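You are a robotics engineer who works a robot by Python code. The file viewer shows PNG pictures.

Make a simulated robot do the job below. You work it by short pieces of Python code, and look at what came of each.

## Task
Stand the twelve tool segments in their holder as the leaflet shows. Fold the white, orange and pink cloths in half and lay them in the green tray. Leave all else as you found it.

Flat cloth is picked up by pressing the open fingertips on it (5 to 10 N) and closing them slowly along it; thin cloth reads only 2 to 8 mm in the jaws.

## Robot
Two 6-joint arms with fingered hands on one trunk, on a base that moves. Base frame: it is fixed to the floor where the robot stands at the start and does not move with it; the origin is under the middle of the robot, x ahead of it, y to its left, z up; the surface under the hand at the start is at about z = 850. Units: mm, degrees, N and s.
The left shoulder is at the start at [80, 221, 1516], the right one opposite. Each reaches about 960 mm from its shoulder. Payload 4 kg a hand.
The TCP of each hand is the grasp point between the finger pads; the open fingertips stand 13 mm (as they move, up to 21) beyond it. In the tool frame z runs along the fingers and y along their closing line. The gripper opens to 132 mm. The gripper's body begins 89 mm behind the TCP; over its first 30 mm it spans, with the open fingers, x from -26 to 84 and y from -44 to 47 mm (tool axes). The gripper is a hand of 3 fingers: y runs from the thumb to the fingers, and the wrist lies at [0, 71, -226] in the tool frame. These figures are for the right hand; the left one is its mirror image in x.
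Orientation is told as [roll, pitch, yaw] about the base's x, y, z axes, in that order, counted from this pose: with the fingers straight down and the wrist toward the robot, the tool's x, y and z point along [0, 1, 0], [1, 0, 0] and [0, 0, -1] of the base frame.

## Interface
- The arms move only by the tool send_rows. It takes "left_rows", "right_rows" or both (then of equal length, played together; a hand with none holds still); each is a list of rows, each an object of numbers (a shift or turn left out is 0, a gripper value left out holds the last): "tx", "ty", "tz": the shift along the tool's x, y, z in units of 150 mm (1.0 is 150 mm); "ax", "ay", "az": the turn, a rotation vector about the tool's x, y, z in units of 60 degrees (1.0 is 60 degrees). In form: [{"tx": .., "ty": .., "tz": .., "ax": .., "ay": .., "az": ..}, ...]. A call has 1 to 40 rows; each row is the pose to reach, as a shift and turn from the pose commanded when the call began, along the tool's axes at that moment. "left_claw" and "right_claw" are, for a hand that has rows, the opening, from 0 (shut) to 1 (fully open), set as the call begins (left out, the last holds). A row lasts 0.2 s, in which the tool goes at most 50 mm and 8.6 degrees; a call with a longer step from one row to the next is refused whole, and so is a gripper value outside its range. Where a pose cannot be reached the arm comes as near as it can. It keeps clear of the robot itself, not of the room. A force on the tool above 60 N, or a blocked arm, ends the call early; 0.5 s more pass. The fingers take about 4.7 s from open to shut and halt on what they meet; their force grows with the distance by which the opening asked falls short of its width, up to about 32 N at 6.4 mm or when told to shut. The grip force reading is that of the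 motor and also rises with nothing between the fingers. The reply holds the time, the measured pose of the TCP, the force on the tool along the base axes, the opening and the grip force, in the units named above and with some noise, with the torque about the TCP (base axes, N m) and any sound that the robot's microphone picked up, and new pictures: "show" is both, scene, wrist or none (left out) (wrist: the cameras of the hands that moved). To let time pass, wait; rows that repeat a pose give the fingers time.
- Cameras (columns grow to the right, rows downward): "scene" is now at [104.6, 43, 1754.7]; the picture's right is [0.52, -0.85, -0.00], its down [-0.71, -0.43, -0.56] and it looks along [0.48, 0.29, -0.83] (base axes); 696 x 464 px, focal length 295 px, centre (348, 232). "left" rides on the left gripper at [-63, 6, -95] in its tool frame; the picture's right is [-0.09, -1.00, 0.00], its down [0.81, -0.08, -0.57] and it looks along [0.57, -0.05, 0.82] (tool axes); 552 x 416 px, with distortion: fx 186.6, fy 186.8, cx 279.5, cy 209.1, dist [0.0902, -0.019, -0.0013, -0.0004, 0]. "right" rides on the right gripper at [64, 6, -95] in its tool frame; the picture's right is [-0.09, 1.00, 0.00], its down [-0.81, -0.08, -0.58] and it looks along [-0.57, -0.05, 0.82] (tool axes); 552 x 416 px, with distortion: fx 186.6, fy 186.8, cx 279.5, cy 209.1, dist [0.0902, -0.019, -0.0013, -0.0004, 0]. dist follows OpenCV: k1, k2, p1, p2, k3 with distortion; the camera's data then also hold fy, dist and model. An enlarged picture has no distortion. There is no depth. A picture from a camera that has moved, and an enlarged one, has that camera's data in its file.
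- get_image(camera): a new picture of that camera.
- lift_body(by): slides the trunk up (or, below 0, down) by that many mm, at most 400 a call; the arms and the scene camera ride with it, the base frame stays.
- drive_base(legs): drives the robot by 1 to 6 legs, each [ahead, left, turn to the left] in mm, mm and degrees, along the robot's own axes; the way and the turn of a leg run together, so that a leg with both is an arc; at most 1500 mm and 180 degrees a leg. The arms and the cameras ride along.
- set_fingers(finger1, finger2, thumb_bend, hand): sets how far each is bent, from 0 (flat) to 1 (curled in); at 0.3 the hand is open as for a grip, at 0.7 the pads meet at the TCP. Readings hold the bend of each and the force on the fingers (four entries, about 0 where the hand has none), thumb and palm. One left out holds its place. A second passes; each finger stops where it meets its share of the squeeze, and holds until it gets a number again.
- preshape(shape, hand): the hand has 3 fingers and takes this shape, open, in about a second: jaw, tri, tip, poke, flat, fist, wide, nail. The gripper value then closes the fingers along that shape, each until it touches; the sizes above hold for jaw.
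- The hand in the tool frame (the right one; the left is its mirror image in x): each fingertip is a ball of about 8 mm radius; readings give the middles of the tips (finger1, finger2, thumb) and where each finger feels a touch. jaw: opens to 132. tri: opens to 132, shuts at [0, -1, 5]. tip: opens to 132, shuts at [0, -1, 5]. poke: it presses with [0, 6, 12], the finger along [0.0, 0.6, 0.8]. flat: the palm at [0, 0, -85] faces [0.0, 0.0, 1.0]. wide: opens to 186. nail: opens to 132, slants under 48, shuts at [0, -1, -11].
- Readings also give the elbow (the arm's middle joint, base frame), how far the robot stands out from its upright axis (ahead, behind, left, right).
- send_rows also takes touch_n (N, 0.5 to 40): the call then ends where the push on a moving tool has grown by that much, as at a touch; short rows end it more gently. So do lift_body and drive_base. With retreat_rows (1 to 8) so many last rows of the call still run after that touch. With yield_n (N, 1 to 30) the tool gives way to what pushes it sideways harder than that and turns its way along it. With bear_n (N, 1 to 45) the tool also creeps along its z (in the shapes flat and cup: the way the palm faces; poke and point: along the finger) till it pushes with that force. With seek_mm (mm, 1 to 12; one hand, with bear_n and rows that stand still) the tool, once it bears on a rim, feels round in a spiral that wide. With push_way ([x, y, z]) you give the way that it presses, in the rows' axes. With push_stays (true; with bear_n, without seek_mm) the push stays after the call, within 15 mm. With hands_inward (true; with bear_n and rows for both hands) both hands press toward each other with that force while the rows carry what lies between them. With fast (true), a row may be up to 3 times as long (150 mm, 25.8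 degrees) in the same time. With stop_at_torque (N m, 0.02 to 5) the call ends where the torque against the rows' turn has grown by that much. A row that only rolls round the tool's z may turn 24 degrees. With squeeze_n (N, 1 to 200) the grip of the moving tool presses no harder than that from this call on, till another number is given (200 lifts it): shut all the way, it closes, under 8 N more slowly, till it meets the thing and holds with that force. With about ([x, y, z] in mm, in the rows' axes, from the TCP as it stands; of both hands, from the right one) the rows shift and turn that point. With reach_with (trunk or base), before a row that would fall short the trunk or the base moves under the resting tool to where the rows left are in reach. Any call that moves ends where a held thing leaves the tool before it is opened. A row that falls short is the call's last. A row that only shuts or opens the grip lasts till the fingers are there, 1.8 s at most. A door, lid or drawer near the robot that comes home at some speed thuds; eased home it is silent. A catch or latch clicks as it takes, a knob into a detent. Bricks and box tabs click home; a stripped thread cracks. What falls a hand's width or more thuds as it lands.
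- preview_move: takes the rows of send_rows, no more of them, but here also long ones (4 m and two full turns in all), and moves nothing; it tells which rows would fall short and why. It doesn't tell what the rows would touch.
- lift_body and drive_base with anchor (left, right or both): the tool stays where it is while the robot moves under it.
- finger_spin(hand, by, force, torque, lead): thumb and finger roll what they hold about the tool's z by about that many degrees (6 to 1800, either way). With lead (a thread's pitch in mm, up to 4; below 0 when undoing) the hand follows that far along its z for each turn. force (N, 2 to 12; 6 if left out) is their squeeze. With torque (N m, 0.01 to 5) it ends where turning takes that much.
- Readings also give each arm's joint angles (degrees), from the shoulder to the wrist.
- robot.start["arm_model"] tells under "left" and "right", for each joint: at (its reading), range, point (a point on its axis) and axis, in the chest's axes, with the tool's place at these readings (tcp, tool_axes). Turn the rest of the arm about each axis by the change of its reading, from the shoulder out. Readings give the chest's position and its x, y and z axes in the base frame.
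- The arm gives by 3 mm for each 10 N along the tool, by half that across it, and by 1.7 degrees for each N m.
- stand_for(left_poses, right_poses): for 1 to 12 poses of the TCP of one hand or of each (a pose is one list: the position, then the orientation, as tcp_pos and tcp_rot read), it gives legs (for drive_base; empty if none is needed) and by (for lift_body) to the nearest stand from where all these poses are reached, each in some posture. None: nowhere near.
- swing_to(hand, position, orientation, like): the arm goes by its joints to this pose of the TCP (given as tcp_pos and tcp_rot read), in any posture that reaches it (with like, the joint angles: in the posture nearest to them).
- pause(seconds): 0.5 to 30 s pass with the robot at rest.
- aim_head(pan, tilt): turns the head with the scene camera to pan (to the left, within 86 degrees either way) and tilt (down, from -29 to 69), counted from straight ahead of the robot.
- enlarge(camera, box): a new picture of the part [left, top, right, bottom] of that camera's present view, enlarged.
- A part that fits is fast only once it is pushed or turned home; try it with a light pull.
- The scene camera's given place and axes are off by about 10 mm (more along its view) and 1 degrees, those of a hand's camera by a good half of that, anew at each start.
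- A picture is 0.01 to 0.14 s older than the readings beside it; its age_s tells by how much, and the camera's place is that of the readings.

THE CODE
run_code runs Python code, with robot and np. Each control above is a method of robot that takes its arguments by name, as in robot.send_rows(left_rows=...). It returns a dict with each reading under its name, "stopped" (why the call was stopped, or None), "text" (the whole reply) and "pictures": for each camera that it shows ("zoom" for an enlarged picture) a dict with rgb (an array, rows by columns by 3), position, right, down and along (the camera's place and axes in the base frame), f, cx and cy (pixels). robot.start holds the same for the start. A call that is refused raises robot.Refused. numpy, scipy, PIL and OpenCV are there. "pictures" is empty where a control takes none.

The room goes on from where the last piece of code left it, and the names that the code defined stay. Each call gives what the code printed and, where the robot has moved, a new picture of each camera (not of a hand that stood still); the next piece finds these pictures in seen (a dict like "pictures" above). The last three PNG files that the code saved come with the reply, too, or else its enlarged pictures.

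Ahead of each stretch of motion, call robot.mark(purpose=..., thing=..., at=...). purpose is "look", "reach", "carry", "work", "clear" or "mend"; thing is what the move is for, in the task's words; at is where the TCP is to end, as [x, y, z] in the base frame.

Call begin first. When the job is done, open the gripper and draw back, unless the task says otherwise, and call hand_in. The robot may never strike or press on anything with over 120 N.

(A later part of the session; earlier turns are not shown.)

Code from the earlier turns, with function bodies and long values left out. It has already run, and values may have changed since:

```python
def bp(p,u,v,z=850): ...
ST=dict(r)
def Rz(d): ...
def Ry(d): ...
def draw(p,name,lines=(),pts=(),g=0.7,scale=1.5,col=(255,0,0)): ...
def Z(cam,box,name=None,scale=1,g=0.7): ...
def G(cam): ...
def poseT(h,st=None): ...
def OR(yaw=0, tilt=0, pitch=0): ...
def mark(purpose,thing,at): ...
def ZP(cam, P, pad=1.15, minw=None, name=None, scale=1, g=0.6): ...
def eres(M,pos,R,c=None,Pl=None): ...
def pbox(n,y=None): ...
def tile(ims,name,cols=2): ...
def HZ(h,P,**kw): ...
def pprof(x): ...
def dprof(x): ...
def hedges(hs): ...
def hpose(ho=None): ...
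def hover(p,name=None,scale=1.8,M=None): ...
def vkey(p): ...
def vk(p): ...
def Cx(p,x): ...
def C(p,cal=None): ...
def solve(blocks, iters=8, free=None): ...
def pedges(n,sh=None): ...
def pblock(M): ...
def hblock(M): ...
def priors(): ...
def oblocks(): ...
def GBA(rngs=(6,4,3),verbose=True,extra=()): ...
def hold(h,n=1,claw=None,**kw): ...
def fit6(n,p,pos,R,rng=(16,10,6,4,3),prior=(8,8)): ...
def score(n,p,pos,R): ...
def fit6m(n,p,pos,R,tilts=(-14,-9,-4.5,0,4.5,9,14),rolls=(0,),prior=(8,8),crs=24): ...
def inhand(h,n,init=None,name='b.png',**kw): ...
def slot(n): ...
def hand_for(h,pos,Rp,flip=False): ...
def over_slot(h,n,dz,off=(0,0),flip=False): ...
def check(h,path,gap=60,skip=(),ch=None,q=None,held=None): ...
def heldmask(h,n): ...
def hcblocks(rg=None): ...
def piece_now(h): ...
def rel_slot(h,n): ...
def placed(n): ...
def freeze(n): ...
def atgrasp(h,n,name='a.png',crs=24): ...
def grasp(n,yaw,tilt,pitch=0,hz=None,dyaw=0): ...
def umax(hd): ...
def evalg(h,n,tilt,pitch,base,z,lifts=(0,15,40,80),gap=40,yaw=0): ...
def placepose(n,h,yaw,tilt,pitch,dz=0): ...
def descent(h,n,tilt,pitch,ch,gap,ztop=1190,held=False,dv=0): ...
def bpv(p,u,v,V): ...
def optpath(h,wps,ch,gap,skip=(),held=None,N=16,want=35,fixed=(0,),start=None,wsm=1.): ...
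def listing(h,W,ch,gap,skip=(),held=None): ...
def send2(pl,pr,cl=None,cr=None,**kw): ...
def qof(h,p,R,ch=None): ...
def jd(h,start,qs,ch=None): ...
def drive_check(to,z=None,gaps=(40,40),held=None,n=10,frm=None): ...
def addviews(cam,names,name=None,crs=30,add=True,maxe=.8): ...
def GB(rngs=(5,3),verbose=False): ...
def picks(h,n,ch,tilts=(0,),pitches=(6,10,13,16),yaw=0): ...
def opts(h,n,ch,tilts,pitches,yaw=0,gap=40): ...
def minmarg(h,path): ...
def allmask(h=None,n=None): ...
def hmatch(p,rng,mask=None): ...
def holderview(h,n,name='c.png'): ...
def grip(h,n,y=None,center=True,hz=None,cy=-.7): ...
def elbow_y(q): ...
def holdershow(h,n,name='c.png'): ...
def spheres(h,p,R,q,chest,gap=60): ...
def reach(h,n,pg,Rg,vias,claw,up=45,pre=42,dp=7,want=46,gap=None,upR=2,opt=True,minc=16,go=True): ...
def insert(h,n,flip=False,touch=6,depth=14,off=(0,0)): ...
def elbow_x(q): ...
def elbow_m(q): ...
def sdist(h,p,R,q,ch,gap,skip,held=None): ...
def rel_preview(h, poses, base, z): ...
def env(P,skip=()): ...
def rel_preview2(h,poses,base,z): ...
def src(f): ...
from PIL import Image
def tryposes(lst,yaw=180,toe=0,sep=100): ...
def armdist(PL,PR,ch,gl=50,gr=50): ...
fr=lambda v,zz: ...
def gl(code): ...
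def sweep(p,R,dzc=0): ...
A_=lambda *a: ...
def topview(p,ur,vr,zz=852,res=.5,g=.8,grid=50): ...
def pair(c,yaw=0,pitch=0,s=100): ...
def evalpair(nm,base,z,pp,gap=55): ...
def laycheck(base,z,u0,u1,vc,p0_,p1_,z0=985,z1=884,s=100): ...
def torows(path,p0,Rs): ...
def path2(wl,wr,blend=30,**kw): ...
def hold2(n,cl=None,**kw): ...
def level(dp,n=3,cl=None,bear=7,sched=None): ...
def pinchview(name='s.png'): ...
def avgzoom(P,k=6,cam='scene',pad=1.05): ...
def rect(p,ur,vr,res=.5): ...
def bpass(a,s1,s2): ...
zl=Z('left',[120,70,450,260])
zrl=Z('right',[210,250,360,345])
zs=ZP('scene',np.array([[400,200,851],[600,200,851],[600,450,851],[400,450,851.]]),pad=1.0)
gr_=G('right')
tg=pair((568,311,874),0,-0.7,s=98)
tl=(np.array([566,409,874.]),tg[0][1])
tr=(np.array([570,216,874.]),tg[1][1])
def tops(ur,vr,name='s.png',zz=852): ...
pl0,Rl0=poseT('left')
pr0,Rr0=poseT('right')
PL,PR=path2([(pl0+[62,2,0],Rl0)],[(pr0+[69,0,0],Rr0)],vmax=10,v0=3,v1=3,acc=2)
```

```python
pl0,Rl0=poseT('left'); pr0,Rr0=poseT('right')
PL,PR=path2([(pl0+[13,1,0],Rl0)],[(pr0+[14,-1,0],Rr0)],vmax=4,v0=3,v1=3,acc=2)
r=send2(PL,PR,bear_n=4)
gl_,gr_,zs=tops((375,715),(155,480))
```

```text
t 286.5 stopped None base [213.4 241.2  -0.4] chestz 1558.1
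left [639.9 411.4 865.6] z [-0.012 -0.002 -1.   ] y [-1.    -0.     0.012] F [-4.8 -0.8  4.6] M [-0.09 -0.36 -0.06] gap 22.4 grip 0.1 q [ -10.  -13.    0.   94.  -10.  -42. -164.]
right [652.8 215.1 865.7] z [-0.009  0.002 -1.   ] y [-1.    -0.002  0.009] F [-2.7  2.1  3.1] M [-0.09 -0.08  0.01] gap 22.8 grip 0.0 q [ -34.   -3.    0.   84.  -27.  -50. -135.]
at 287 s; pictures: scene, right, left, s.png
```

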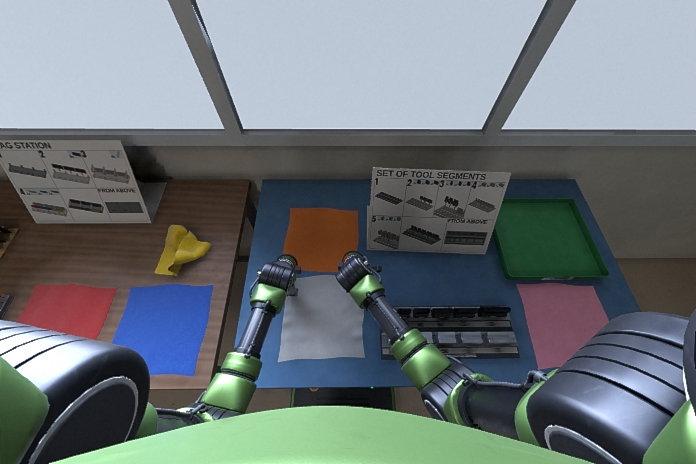

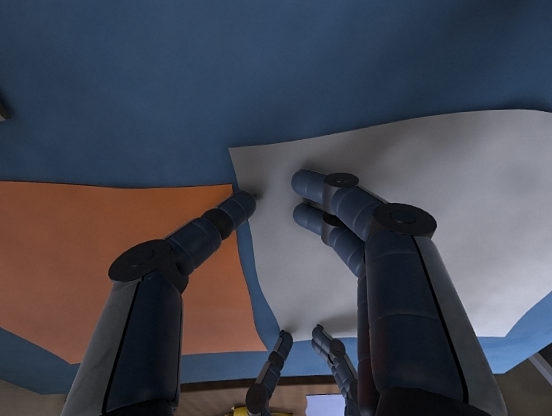

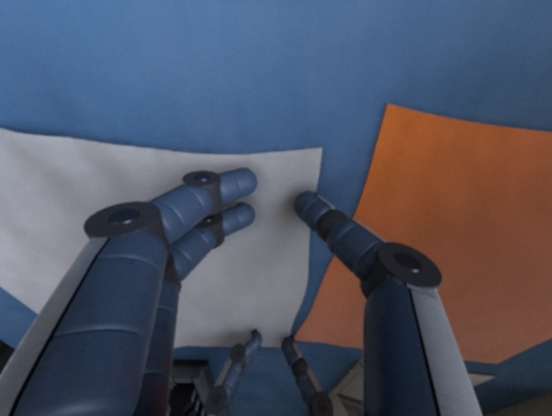

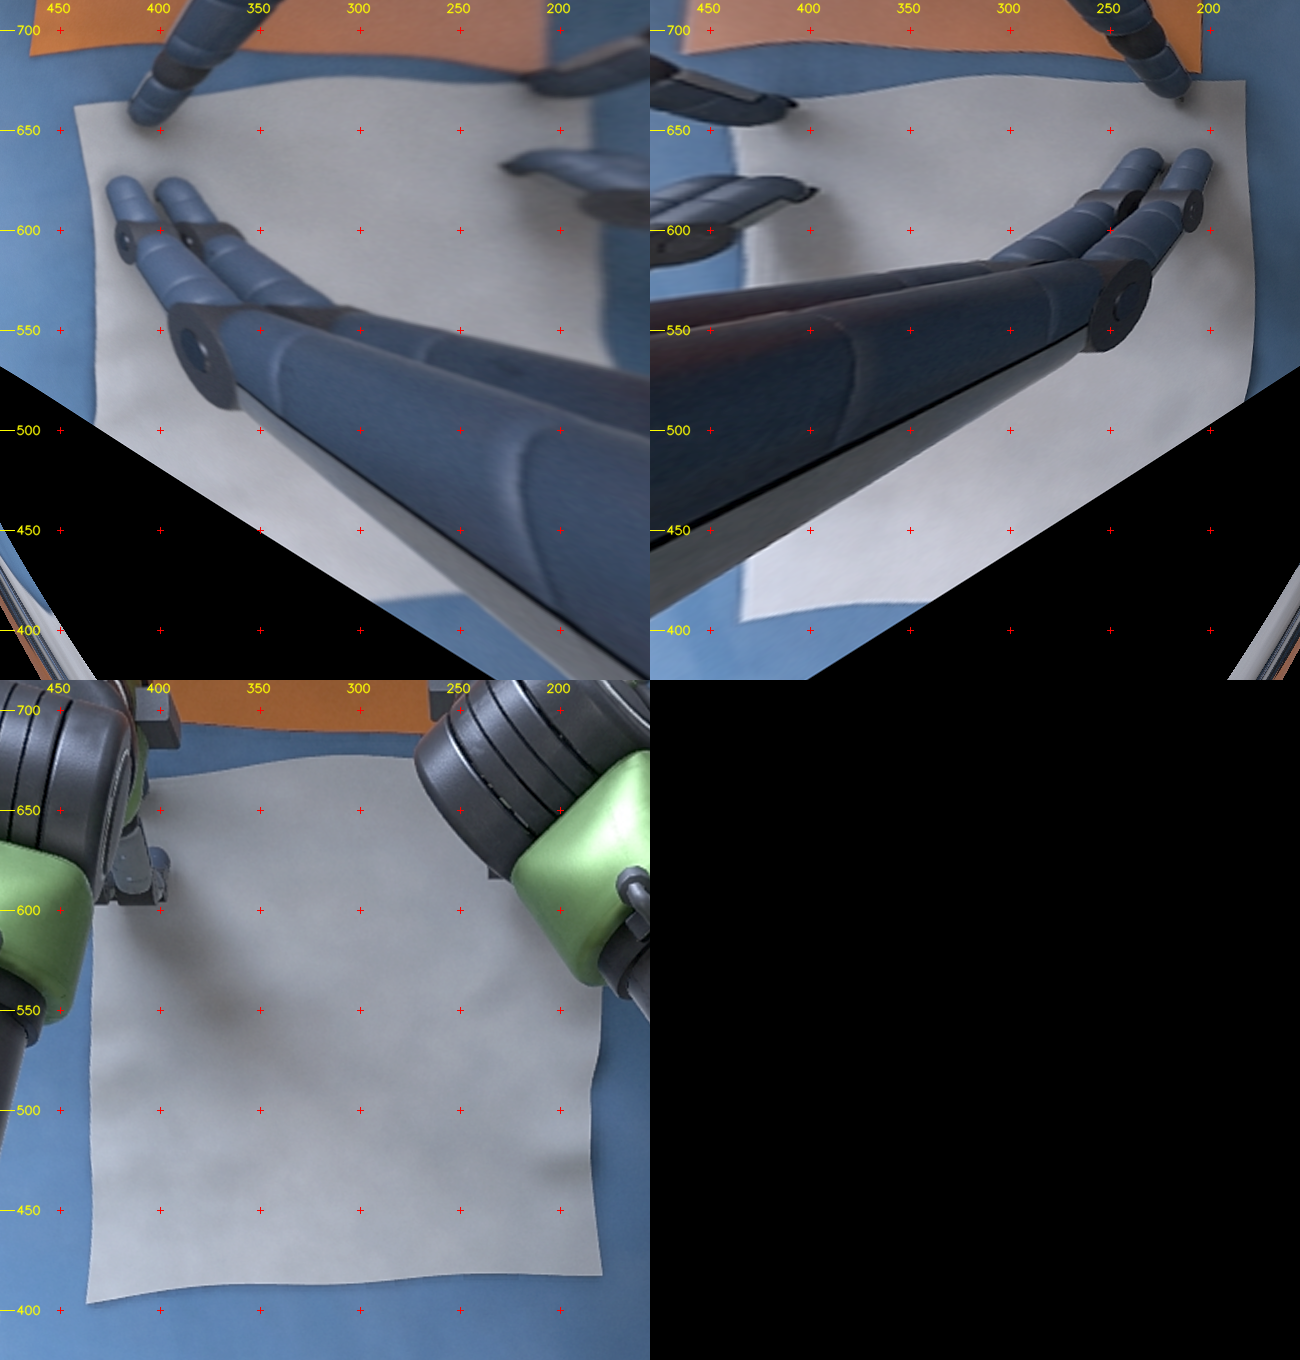

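```python
pl0,Rl0=poseT('left'); pr0,Rr0=poseT('right')
Rn=Rz(2.6)@Ry(0.6)@OR(180); tl=np.array([536.2,404.5,865.3]); tr=np.array([545.3,210,865.3])
PL,PR=path2([(pl0+[-3,0,14],Rl0),(tl+[0,0,14],Rn),(tl+[0,0,2],Rn)],[(pr0+[-3,0,14],Rr0),(tr+[0,0,14],Rn),(tr+[0,0,2],Rn)],blend=10,vmax=30,v0=6,v1=3,acc=7)
mark('reach','white cloth',tl); r=send2(PL+[(tl,Rn)],PR+[(tr,Rn)])
print(ST['left_fingertips'],ST['right_fingertips'])
_=tops((375,715),(155,480))
```

```text
t 288.6 stopped None base [213.4 241.2  -0.4] chestz 1558.1
left [537.6 405.4 865.5] z [-0.012 -0.001 -1.   ] y [-0.999 -0.047  0.012] F [-0.5  1.2  0.3] M [-0.15 -0.04 -0.02] gap 23.1 grip 0.1 q [ -19.  -27.    0.  104.  -21.  -42. -146.]
right [546.3 210.5 865.4] z [-0.01  -0.004 -1.   ] y [-0.999 -0.042  0.01 ] F [ 0.3 -0.8  2.1] M [ 0.05  0.05 -0.01] gap 22.8 grip 0.1 q [ -45.  -16.    0.   96.  -32.  -54. -124.]
[[-11.9, 17.8, 4.6], [12.3, 19.5, 5.2], [0.1, -19.1, 3.8]] [[12.1, 19.1, 4.8], [-11.4, 18.8, 5.5], [0.4, -20.5, 4.4]]
at 289 s; pictures: scene, right, left, s.png
```

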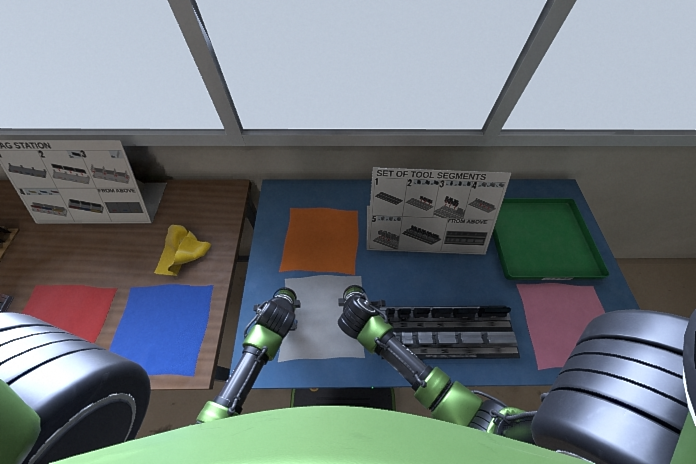

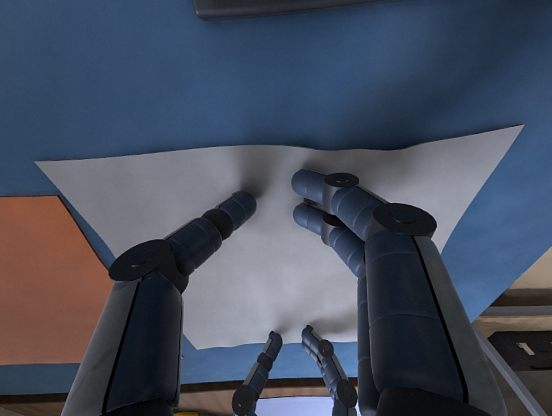

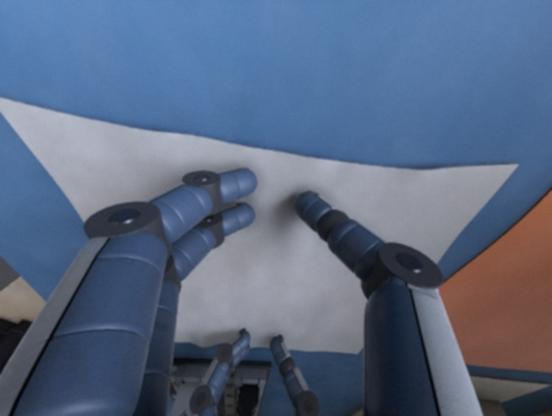

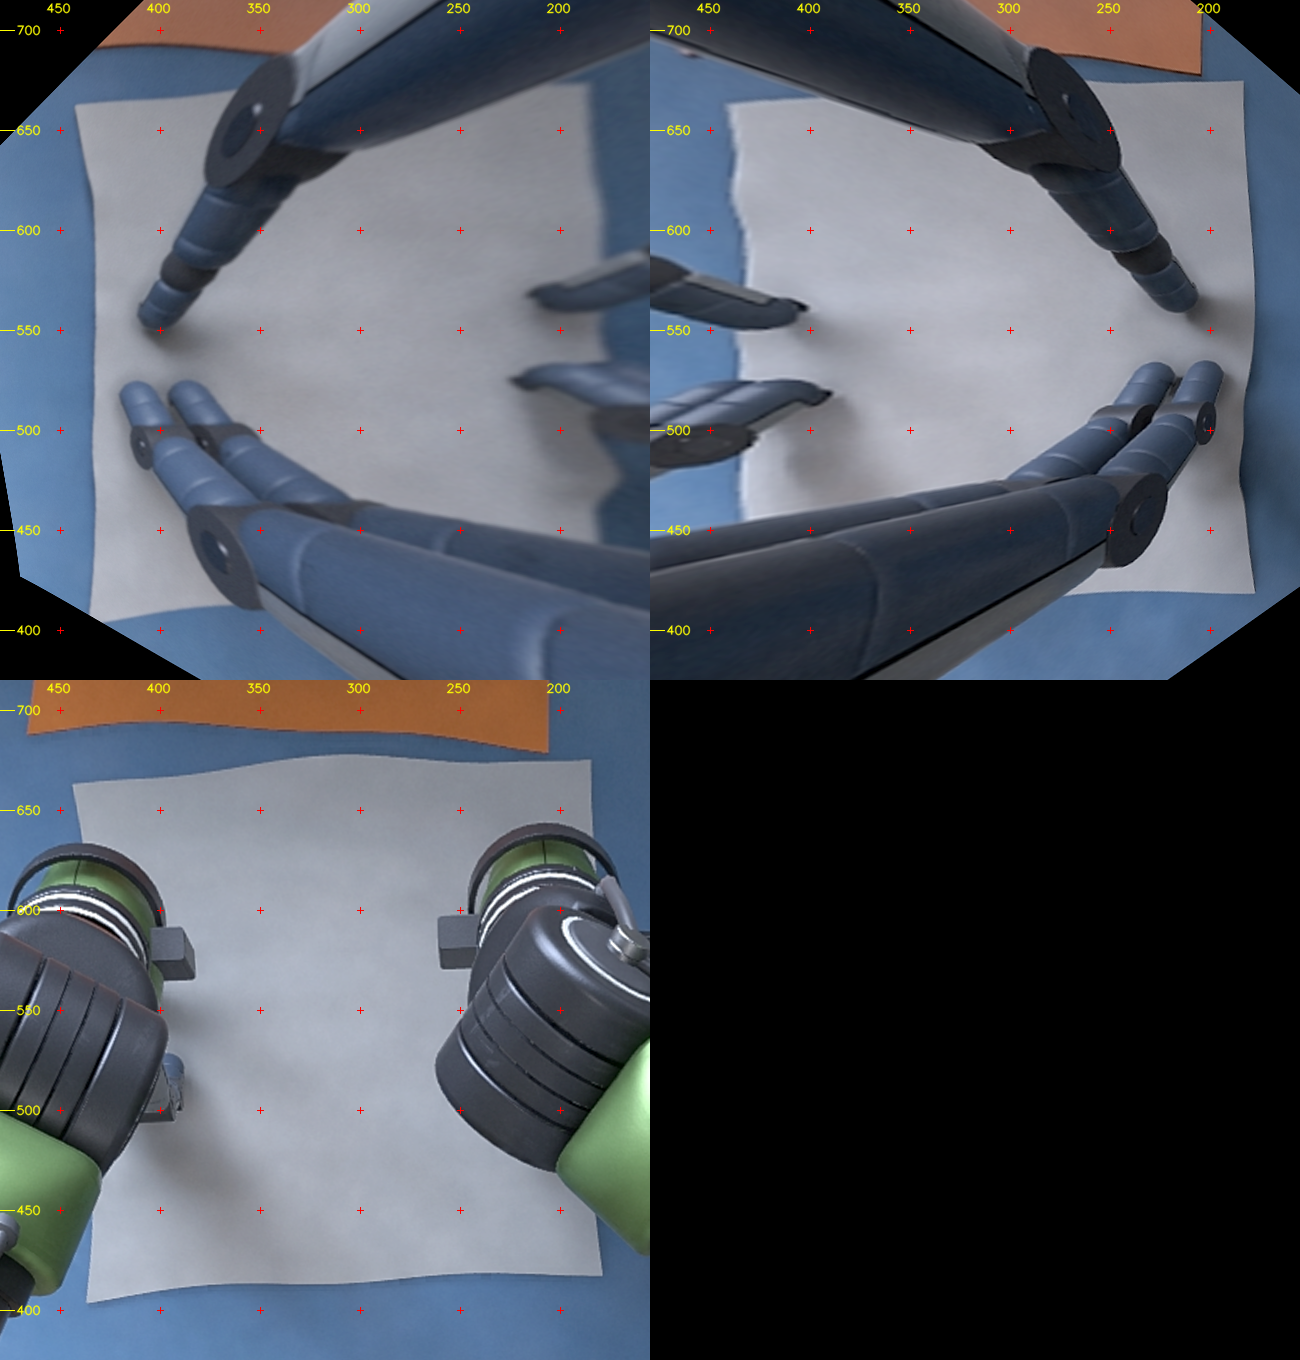

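```python
mark('work','white cloth',poseT('left')[0])
r=hold2(2,bear_n=7)
r=hold2(2,cl=0.0,bear_n=7,squeeze_n=10)
_=pinchview()
```

```text
t 289.7 stopped None base [213.4 241.2  -0.4] chestz 1558.2
left [537.6 405.3 864.7] z [-0.011  0.001 -1.   ] y [-0.999 -0.045  0.01 ] F [-2.4  1.8 10.2] M [-0.05  0.   -0.03] gap 22.8 grip 0.1 q [ -19.  -27.    0.  104.  -22.  -41. -146.]
right [546.2 210.4 865.1] z [-0.007 -0.002 -1.   ] y [-0.999 -0.042  0.007] F [1.1 0.1 7. ] M [-0.01 -0.02  0.  ] gap 23.1 grip 0.0 q [ -45.  -16.    0.   96.  -33.  -54. -124.]
  >> left_touch: [-, -, [0.9, -22.3, 14.4]]
   left tips [[-12.3, 19.3, 5.0], [12.3, 19.5, 5.2], [0.1, -19.1, 3.8]] ff [0.1, 0.1, 0.0, 0.1, 0.8, 0.0]
   right tips [[12.1, 19.1, 4.8], [-11.4, 18.8, 5.5], [0.4, -20.5, 4.4]] ff [0.1, 0.2, 0.1, 0.0, 0.1, 0.0]
t 292.3 stopped None base [213.4 241.2  -0.4] chestz 1558.1
left [536.5 405.  864.8] z [-0.014  0.001 -1.   ] y [-0.999 -0.047  0.014] F [-3.9  1.8  7.2] M [-0.11 -0.01 -0.03] gap 2.7 grip 9.9 q [ -19.  -27.    0.  104.  -21.  -42. -146.]
right [545.1 209.8 863.2] z [-0.009 -0.002 -1.   ] y [-0.999 -0.044  0.009] F [ 0.  -1.8  6.6] M [0.07 0.15 0.05] gap 5.8 grip 9.9 q [ -45.  -16.    0.   96.  -32.  -53. -124.]
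   left tips [[-11.5, 15.6, 5.0], [12.2, 13.6, 5.4], [-0.6, -1.0, 2.9]] ff [0.0, 0.0, 0.0, 0.0, 0.0, 0.0]
   right tips [[12.1, 0.3, 1.9], [-12.0, 0.6, 2.9], [-0.2, -11.1, 1.1]] ff [0.0, 0.0, 0.0, 0.0, 0.0, 0.0]
at 292 s; pictures: scene, right, left, s.png
```

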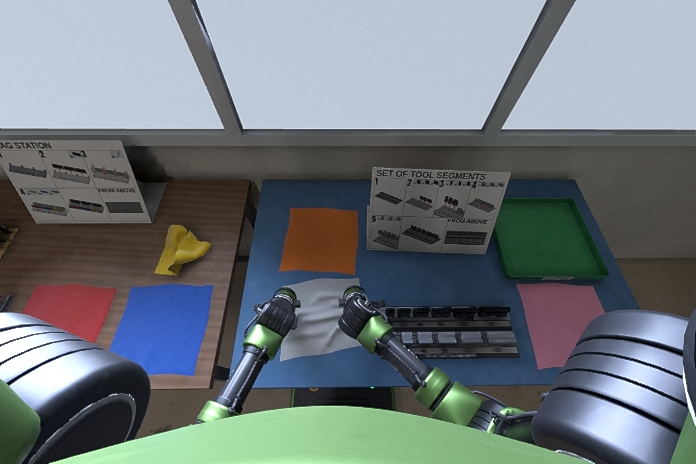

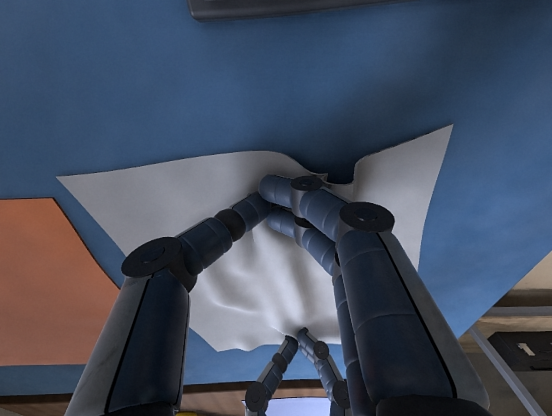

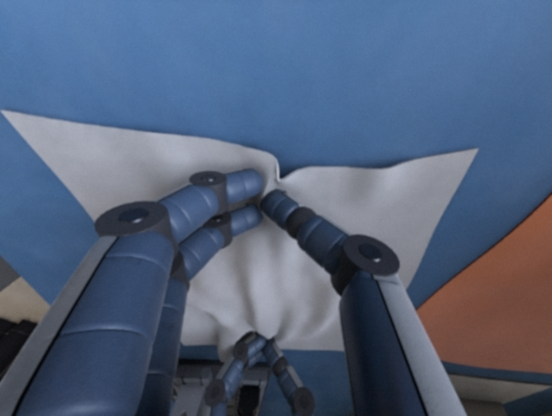

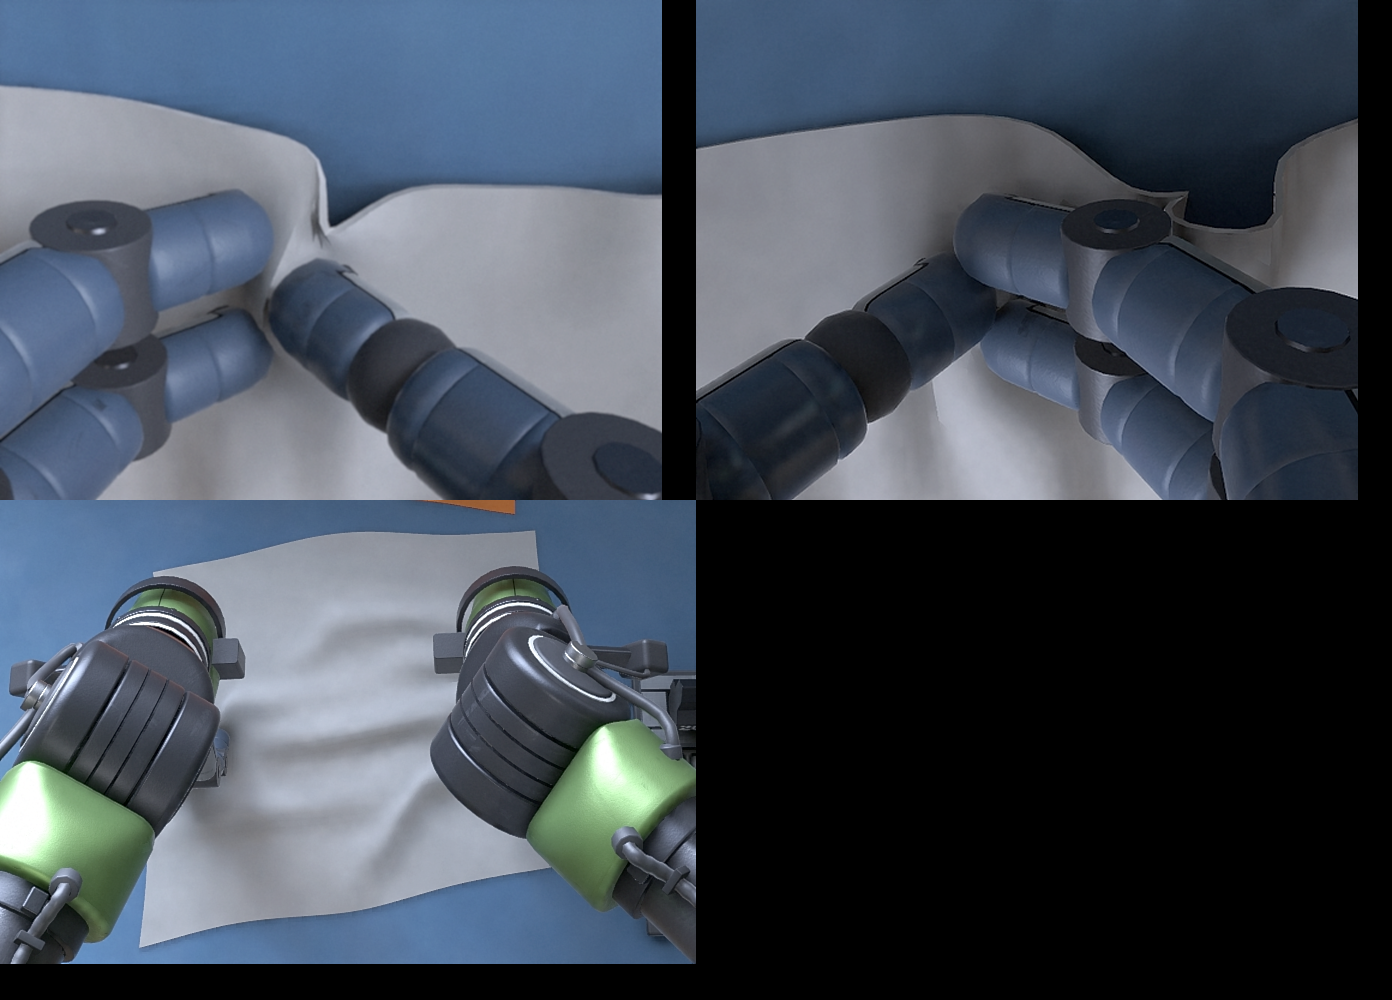

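```python
zrl=Z('right',[225,300,335,383]); zlr=Z('left',[200,300,310,383]); zl=Z('left',[200,130,340,235]); zr=Z('right',[225,125,385,245])
tile([draw(C(x),None,g=.8,scale=1.25) for x in (zrl,zlr,zl,zr)],'a.png')
gl_,gr_,zs=tops((375,715),(155,480),'b.png')
```

```text
at 292 s; pictures: a.png, b.png
```

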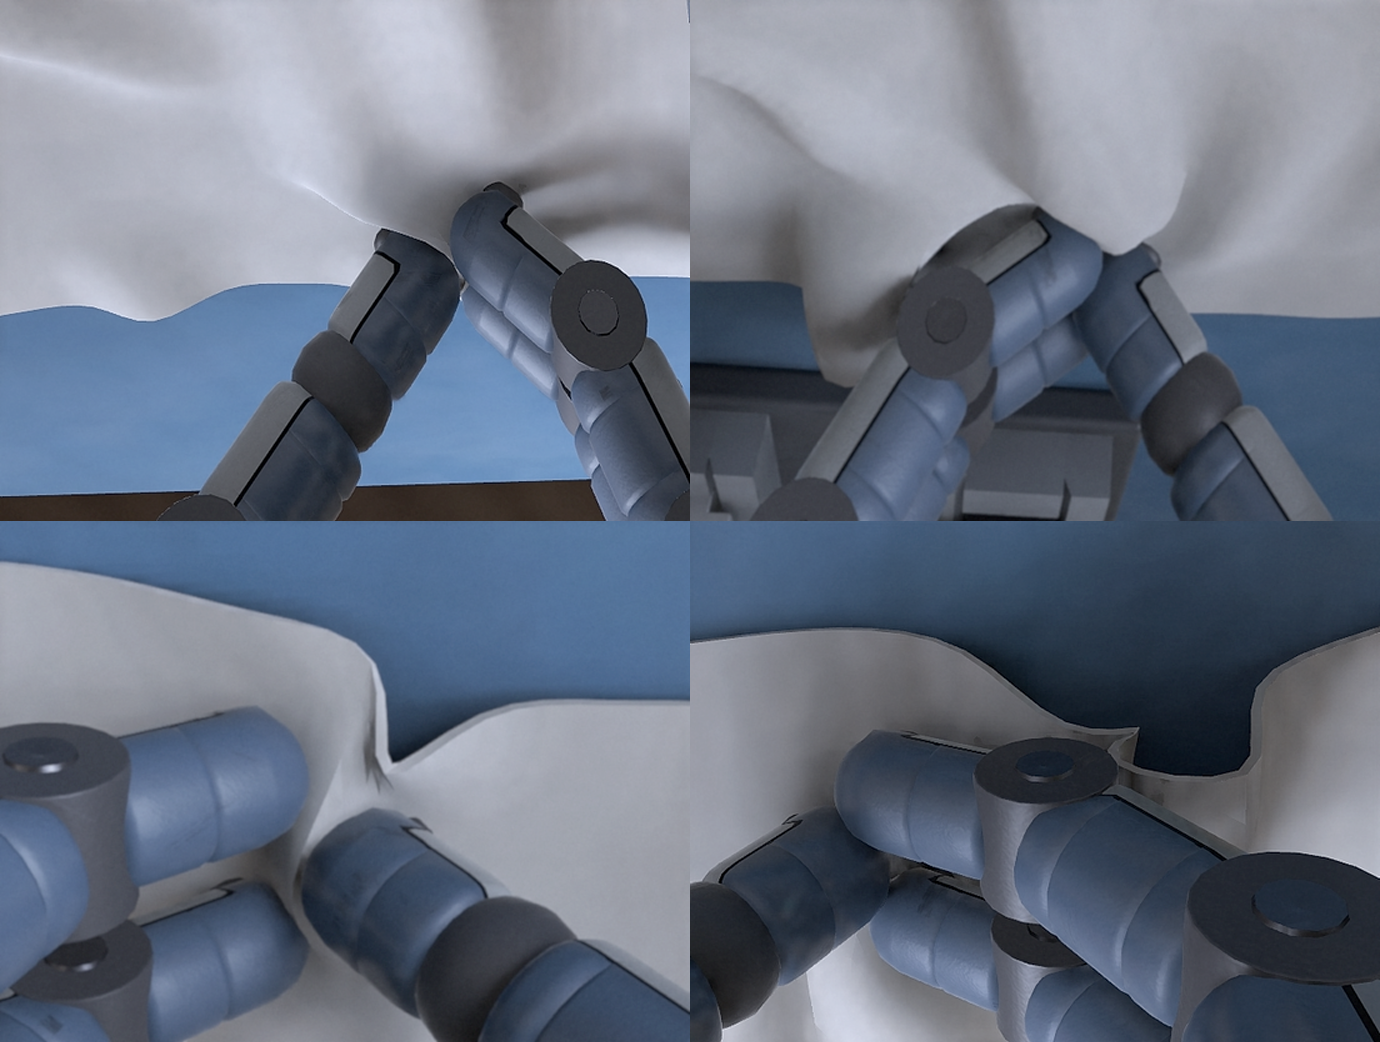

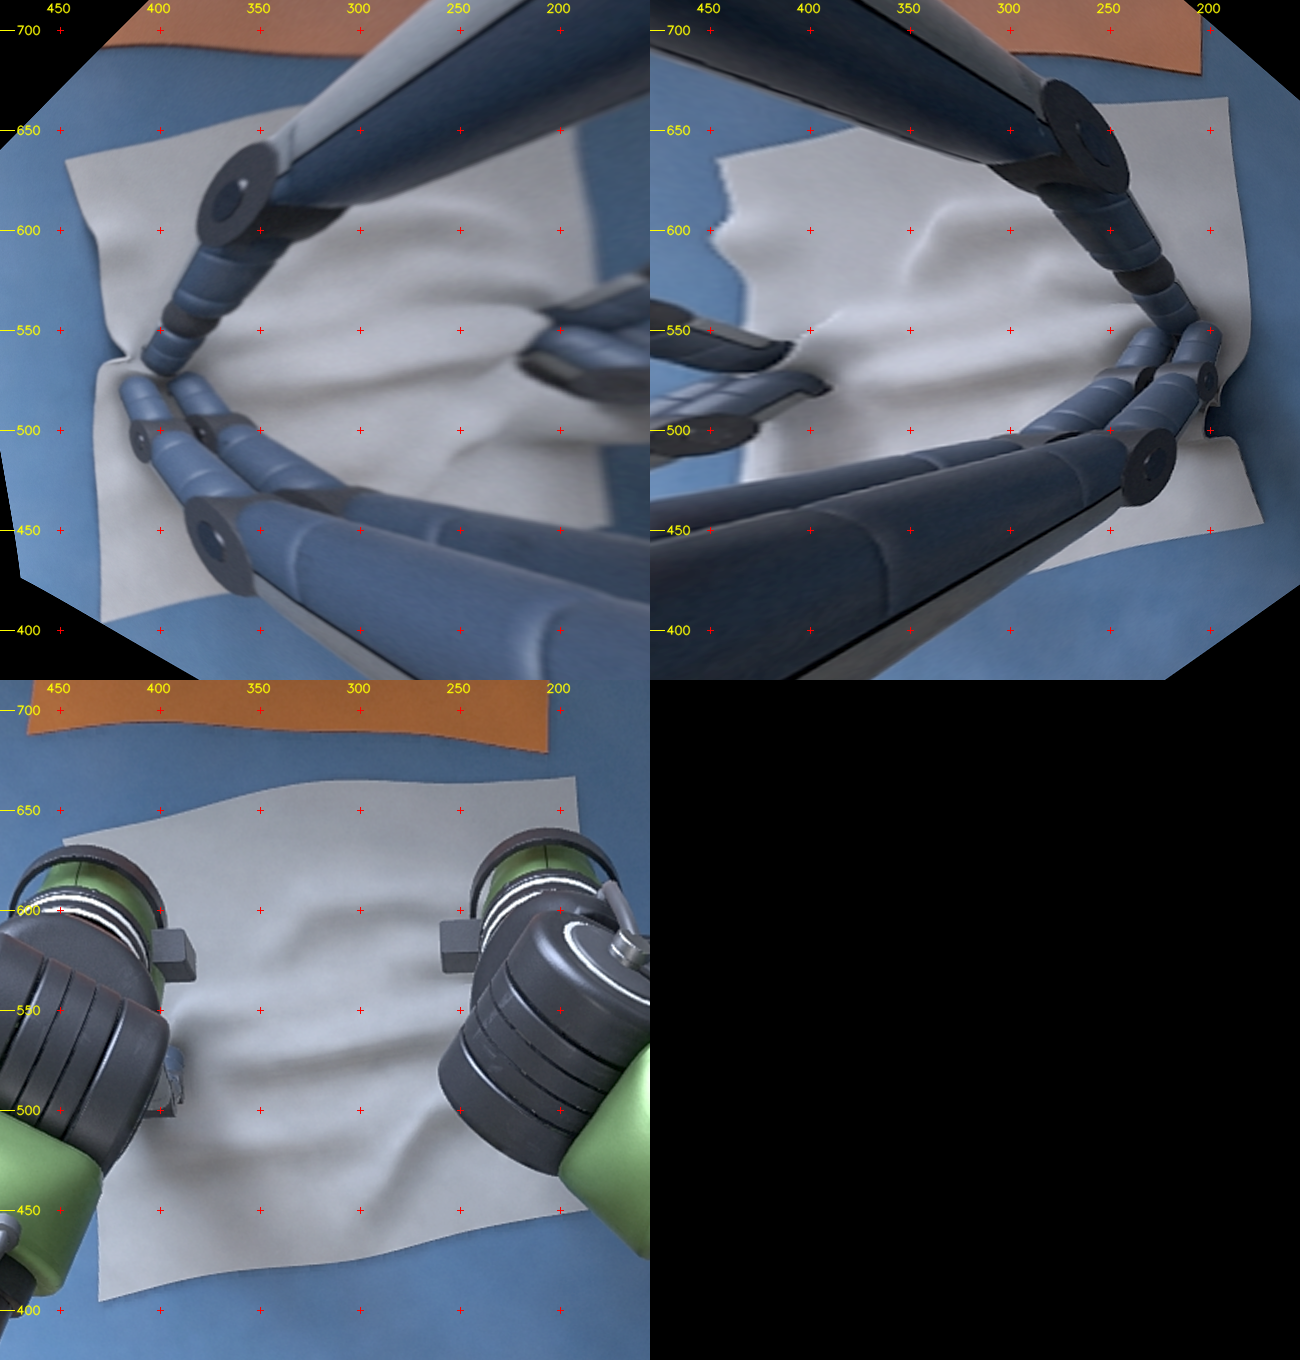

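```python
pl0,Rl0=poseT('left'); pr0,Rr0=poseT('right')
Rn=Rz(5)@Ry(0.3)@OR(180); tl=np.array([438,400,865.0]); tr=np.array([471,208,865.0])
PL,PR=path2([(pl0+[0,0,28],Rl0),(tl+[0,0,24],Rn),(tl+[0,0,3],Rn)],[(pr0+[0,0,36],Rr0),(tr+[-4,0,34],Rn),(tr+[0,0,3],Rn)],blend=14,vmax=32,v0=6,v1=3,acc=8)
Qs=check('left',PL,14); Qs=check('right',PR,14)
mark('mend','white cloth',tl); r=send2([(pl0+[0,0,2],Rl0)]+PL+[(tl,Rn)],[(pr0+[0,0,3],Rr0)]+PR+[(tr,Rn)],cl=.11,cr=.11,squeeze_n=200)
gl_,gr_,zs=tops((355,695),(155,480))
```

```text
left n 8 dmax 494 margin 24.7 qend [ -43.  -39.    0.  110.  -39.  -49. -111.] min [ -43.  -40.    0.  106.  -39.  -50. -147.] max [ -19.  -28.    0.  113.  -20.  -43. -111.] maxstep 10.0
  clear [(4, 'table', 'tip', 7), (242, 'holder', 'finger', 7), (259, 'p20', 'block', 0), (260, 'd20', 'block', 7), (295, 'p30', 'block', 0), (296, 'd30', 'block', 7)]
right n 8 dmax 529 margin 39.0 qend [ -59.  -24.    0.  102.  -37.  -58. -112.] min [ -59.  -25.    0.   98.  -37.  -62. -126.] max [ -45.  -17.    0.  108.  -31.  -55. -112.] maxstep 5.0
  clear [(4, 'table', 'tip', 7), (43, 'p20', 'cam', 0), (52, 'holder', 'finger', 7), (56, 'd20', 'cam', 7), (68, 'p30', 'cam', 0), (78, 'd30', 'cam', 7)]
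t 294.5 stopped None base [213.4 241.2  -0.4] chestz 1558.4
left [439.  400.6 865.6] z [-0.002  0.002 -1.   ] y [-0.996 -0.084  0.002] F [-1.2  3.2  8.5] M [-0.07 -0.19  0.  ] gap 13.6 grip 0.0 q [ -43.  -39.    0.  109.  -40.  -48. -111.]
right [471.3 208.7 865.2] z [-0.009 -0.002 -1.   ] y [-0.996 -0.084  0.009] F [ 0.7 -0.9  5.1] M [ 0.01 -0.01  0.03] gap 15.3 grip 0.1 q [ -59.  -24.    0.  102.  -37.  -58. -112.]
at 295 s; pictures: scene, right, left, s.png
```

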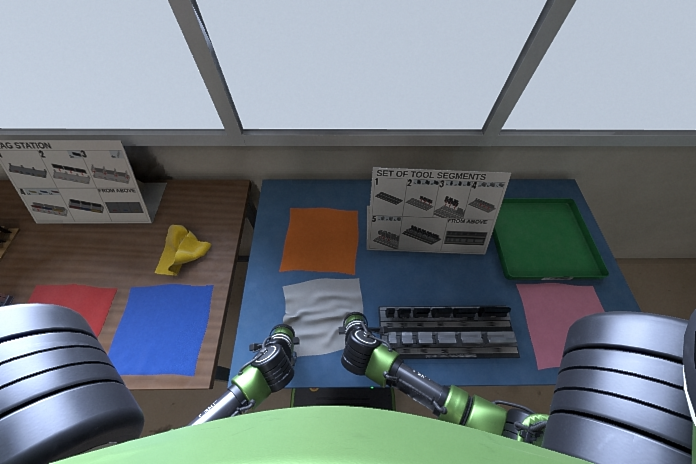

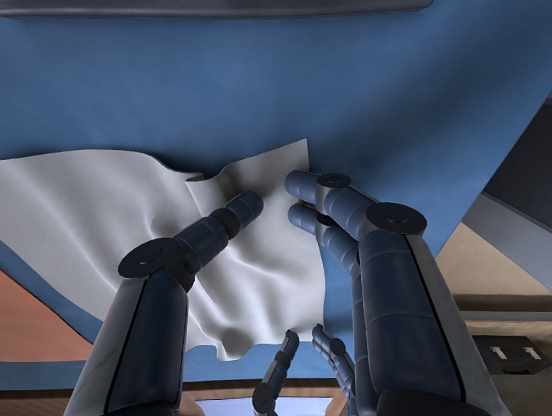

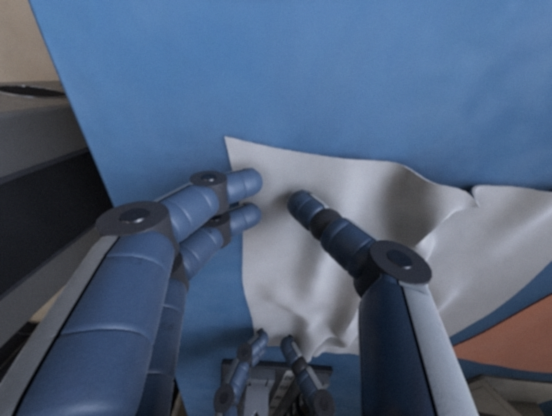

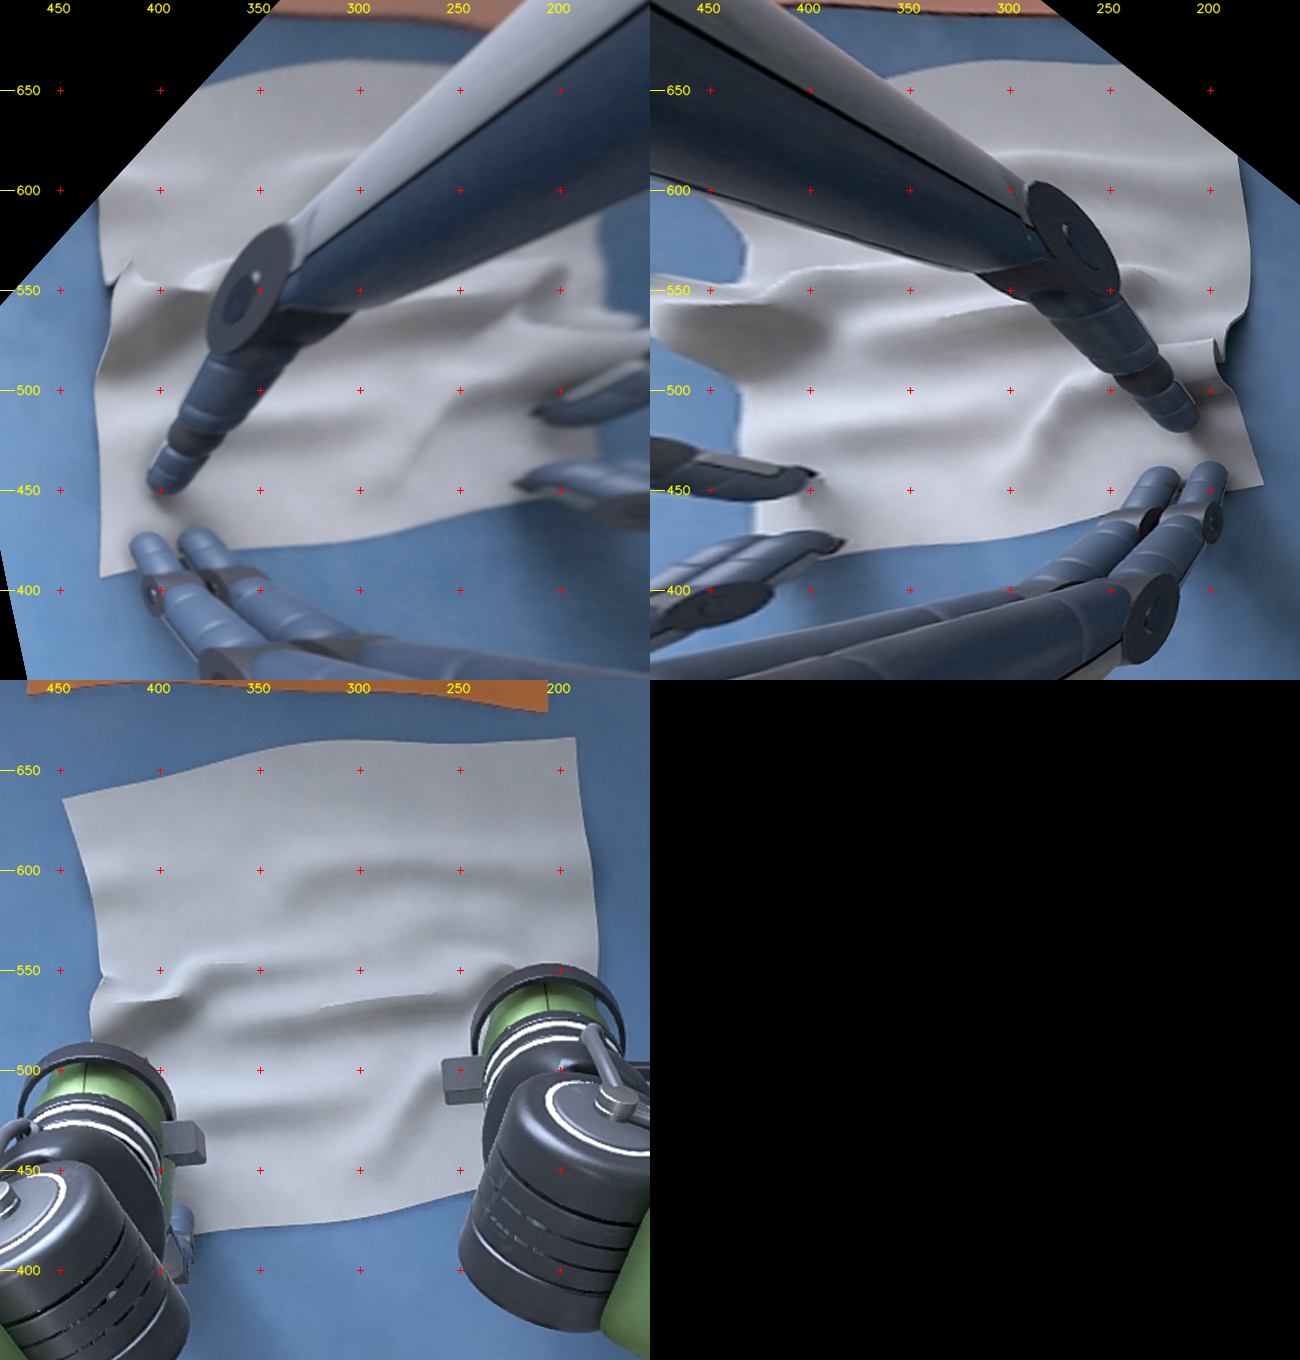

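```python
pl0,Rl0=poseT('left'); pr0,Rr0=poseT('right')
PL,PR=path2([(pl0+[-42,2,0],Rz(-2)@Rl0)],[(pr0+[-68,-1,0],Rz(-2)@Rr0)],vmax=9,v0=3,v1=3,acc=2)
check('left',PL,14); check('right',PR,14)
r=send2(PL,PR,bear_n=5)
gl_,gr_,zs=tops((345,685),(155,480))
```

```text
left n 10 dmax 478 margin 23.0 qend [-64. -43.   0. 110. -44. -58. -92.] min [ -64.  -43.    0.  109.  -44.  -58. -110.] max [-44. -39.   0. 110. -40. -49. -92.] maxstep 3.0
  clear [(2, 'table', 'tip', 0), (243, 'holder', 'finger', 0), (260, 'd20', 'block', 0), (269, 'p20', 'block', 0), (296, 'd30', 'block', 0)]
right n 10 dmax 512 margin 29.6 qend [-77. -27.   0. 104. -41. -70. -93.] min [ -77.  -27.    0.  102.  -41.  -70. -111.] max [-60. -24.   0. 104. -38. -59. -93.] maxstep 2.0
  clear [(1, 'table', 'tip', 0), (52, 'holder', 'finger', 0), (54, 'd20', 'cam', 0), (68, 'p20', 'cam', 0), (77, 'd30', 'cam', 0)]
t 297.2 stopped None base [213.4 241.2  -0.4] chestz 1558.1
left [397.9 402.2 864.3] z [ 0.  0. -1.] y [-0.999 -0.047  0.   ] F [1.9 0.7 4.4] M [-0.12 -0.06 -0.06] gap 14.6 grip 0.0 q [-64. -43.   0. 110. -44. -58. -92.]
right [404.7 208.1 865.2] z [-0.     0.002 -1.   ] y [-0.998 -0.056  0.   ] F [4.  0.2 4.3] M [ 0.02 -0.01 -0.01] gap 13.3 grip 0.0 q [-78. -27.   0. 104. -41. -70. -93.]
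at 297 s; pictures: scene, right, left, s.png
```

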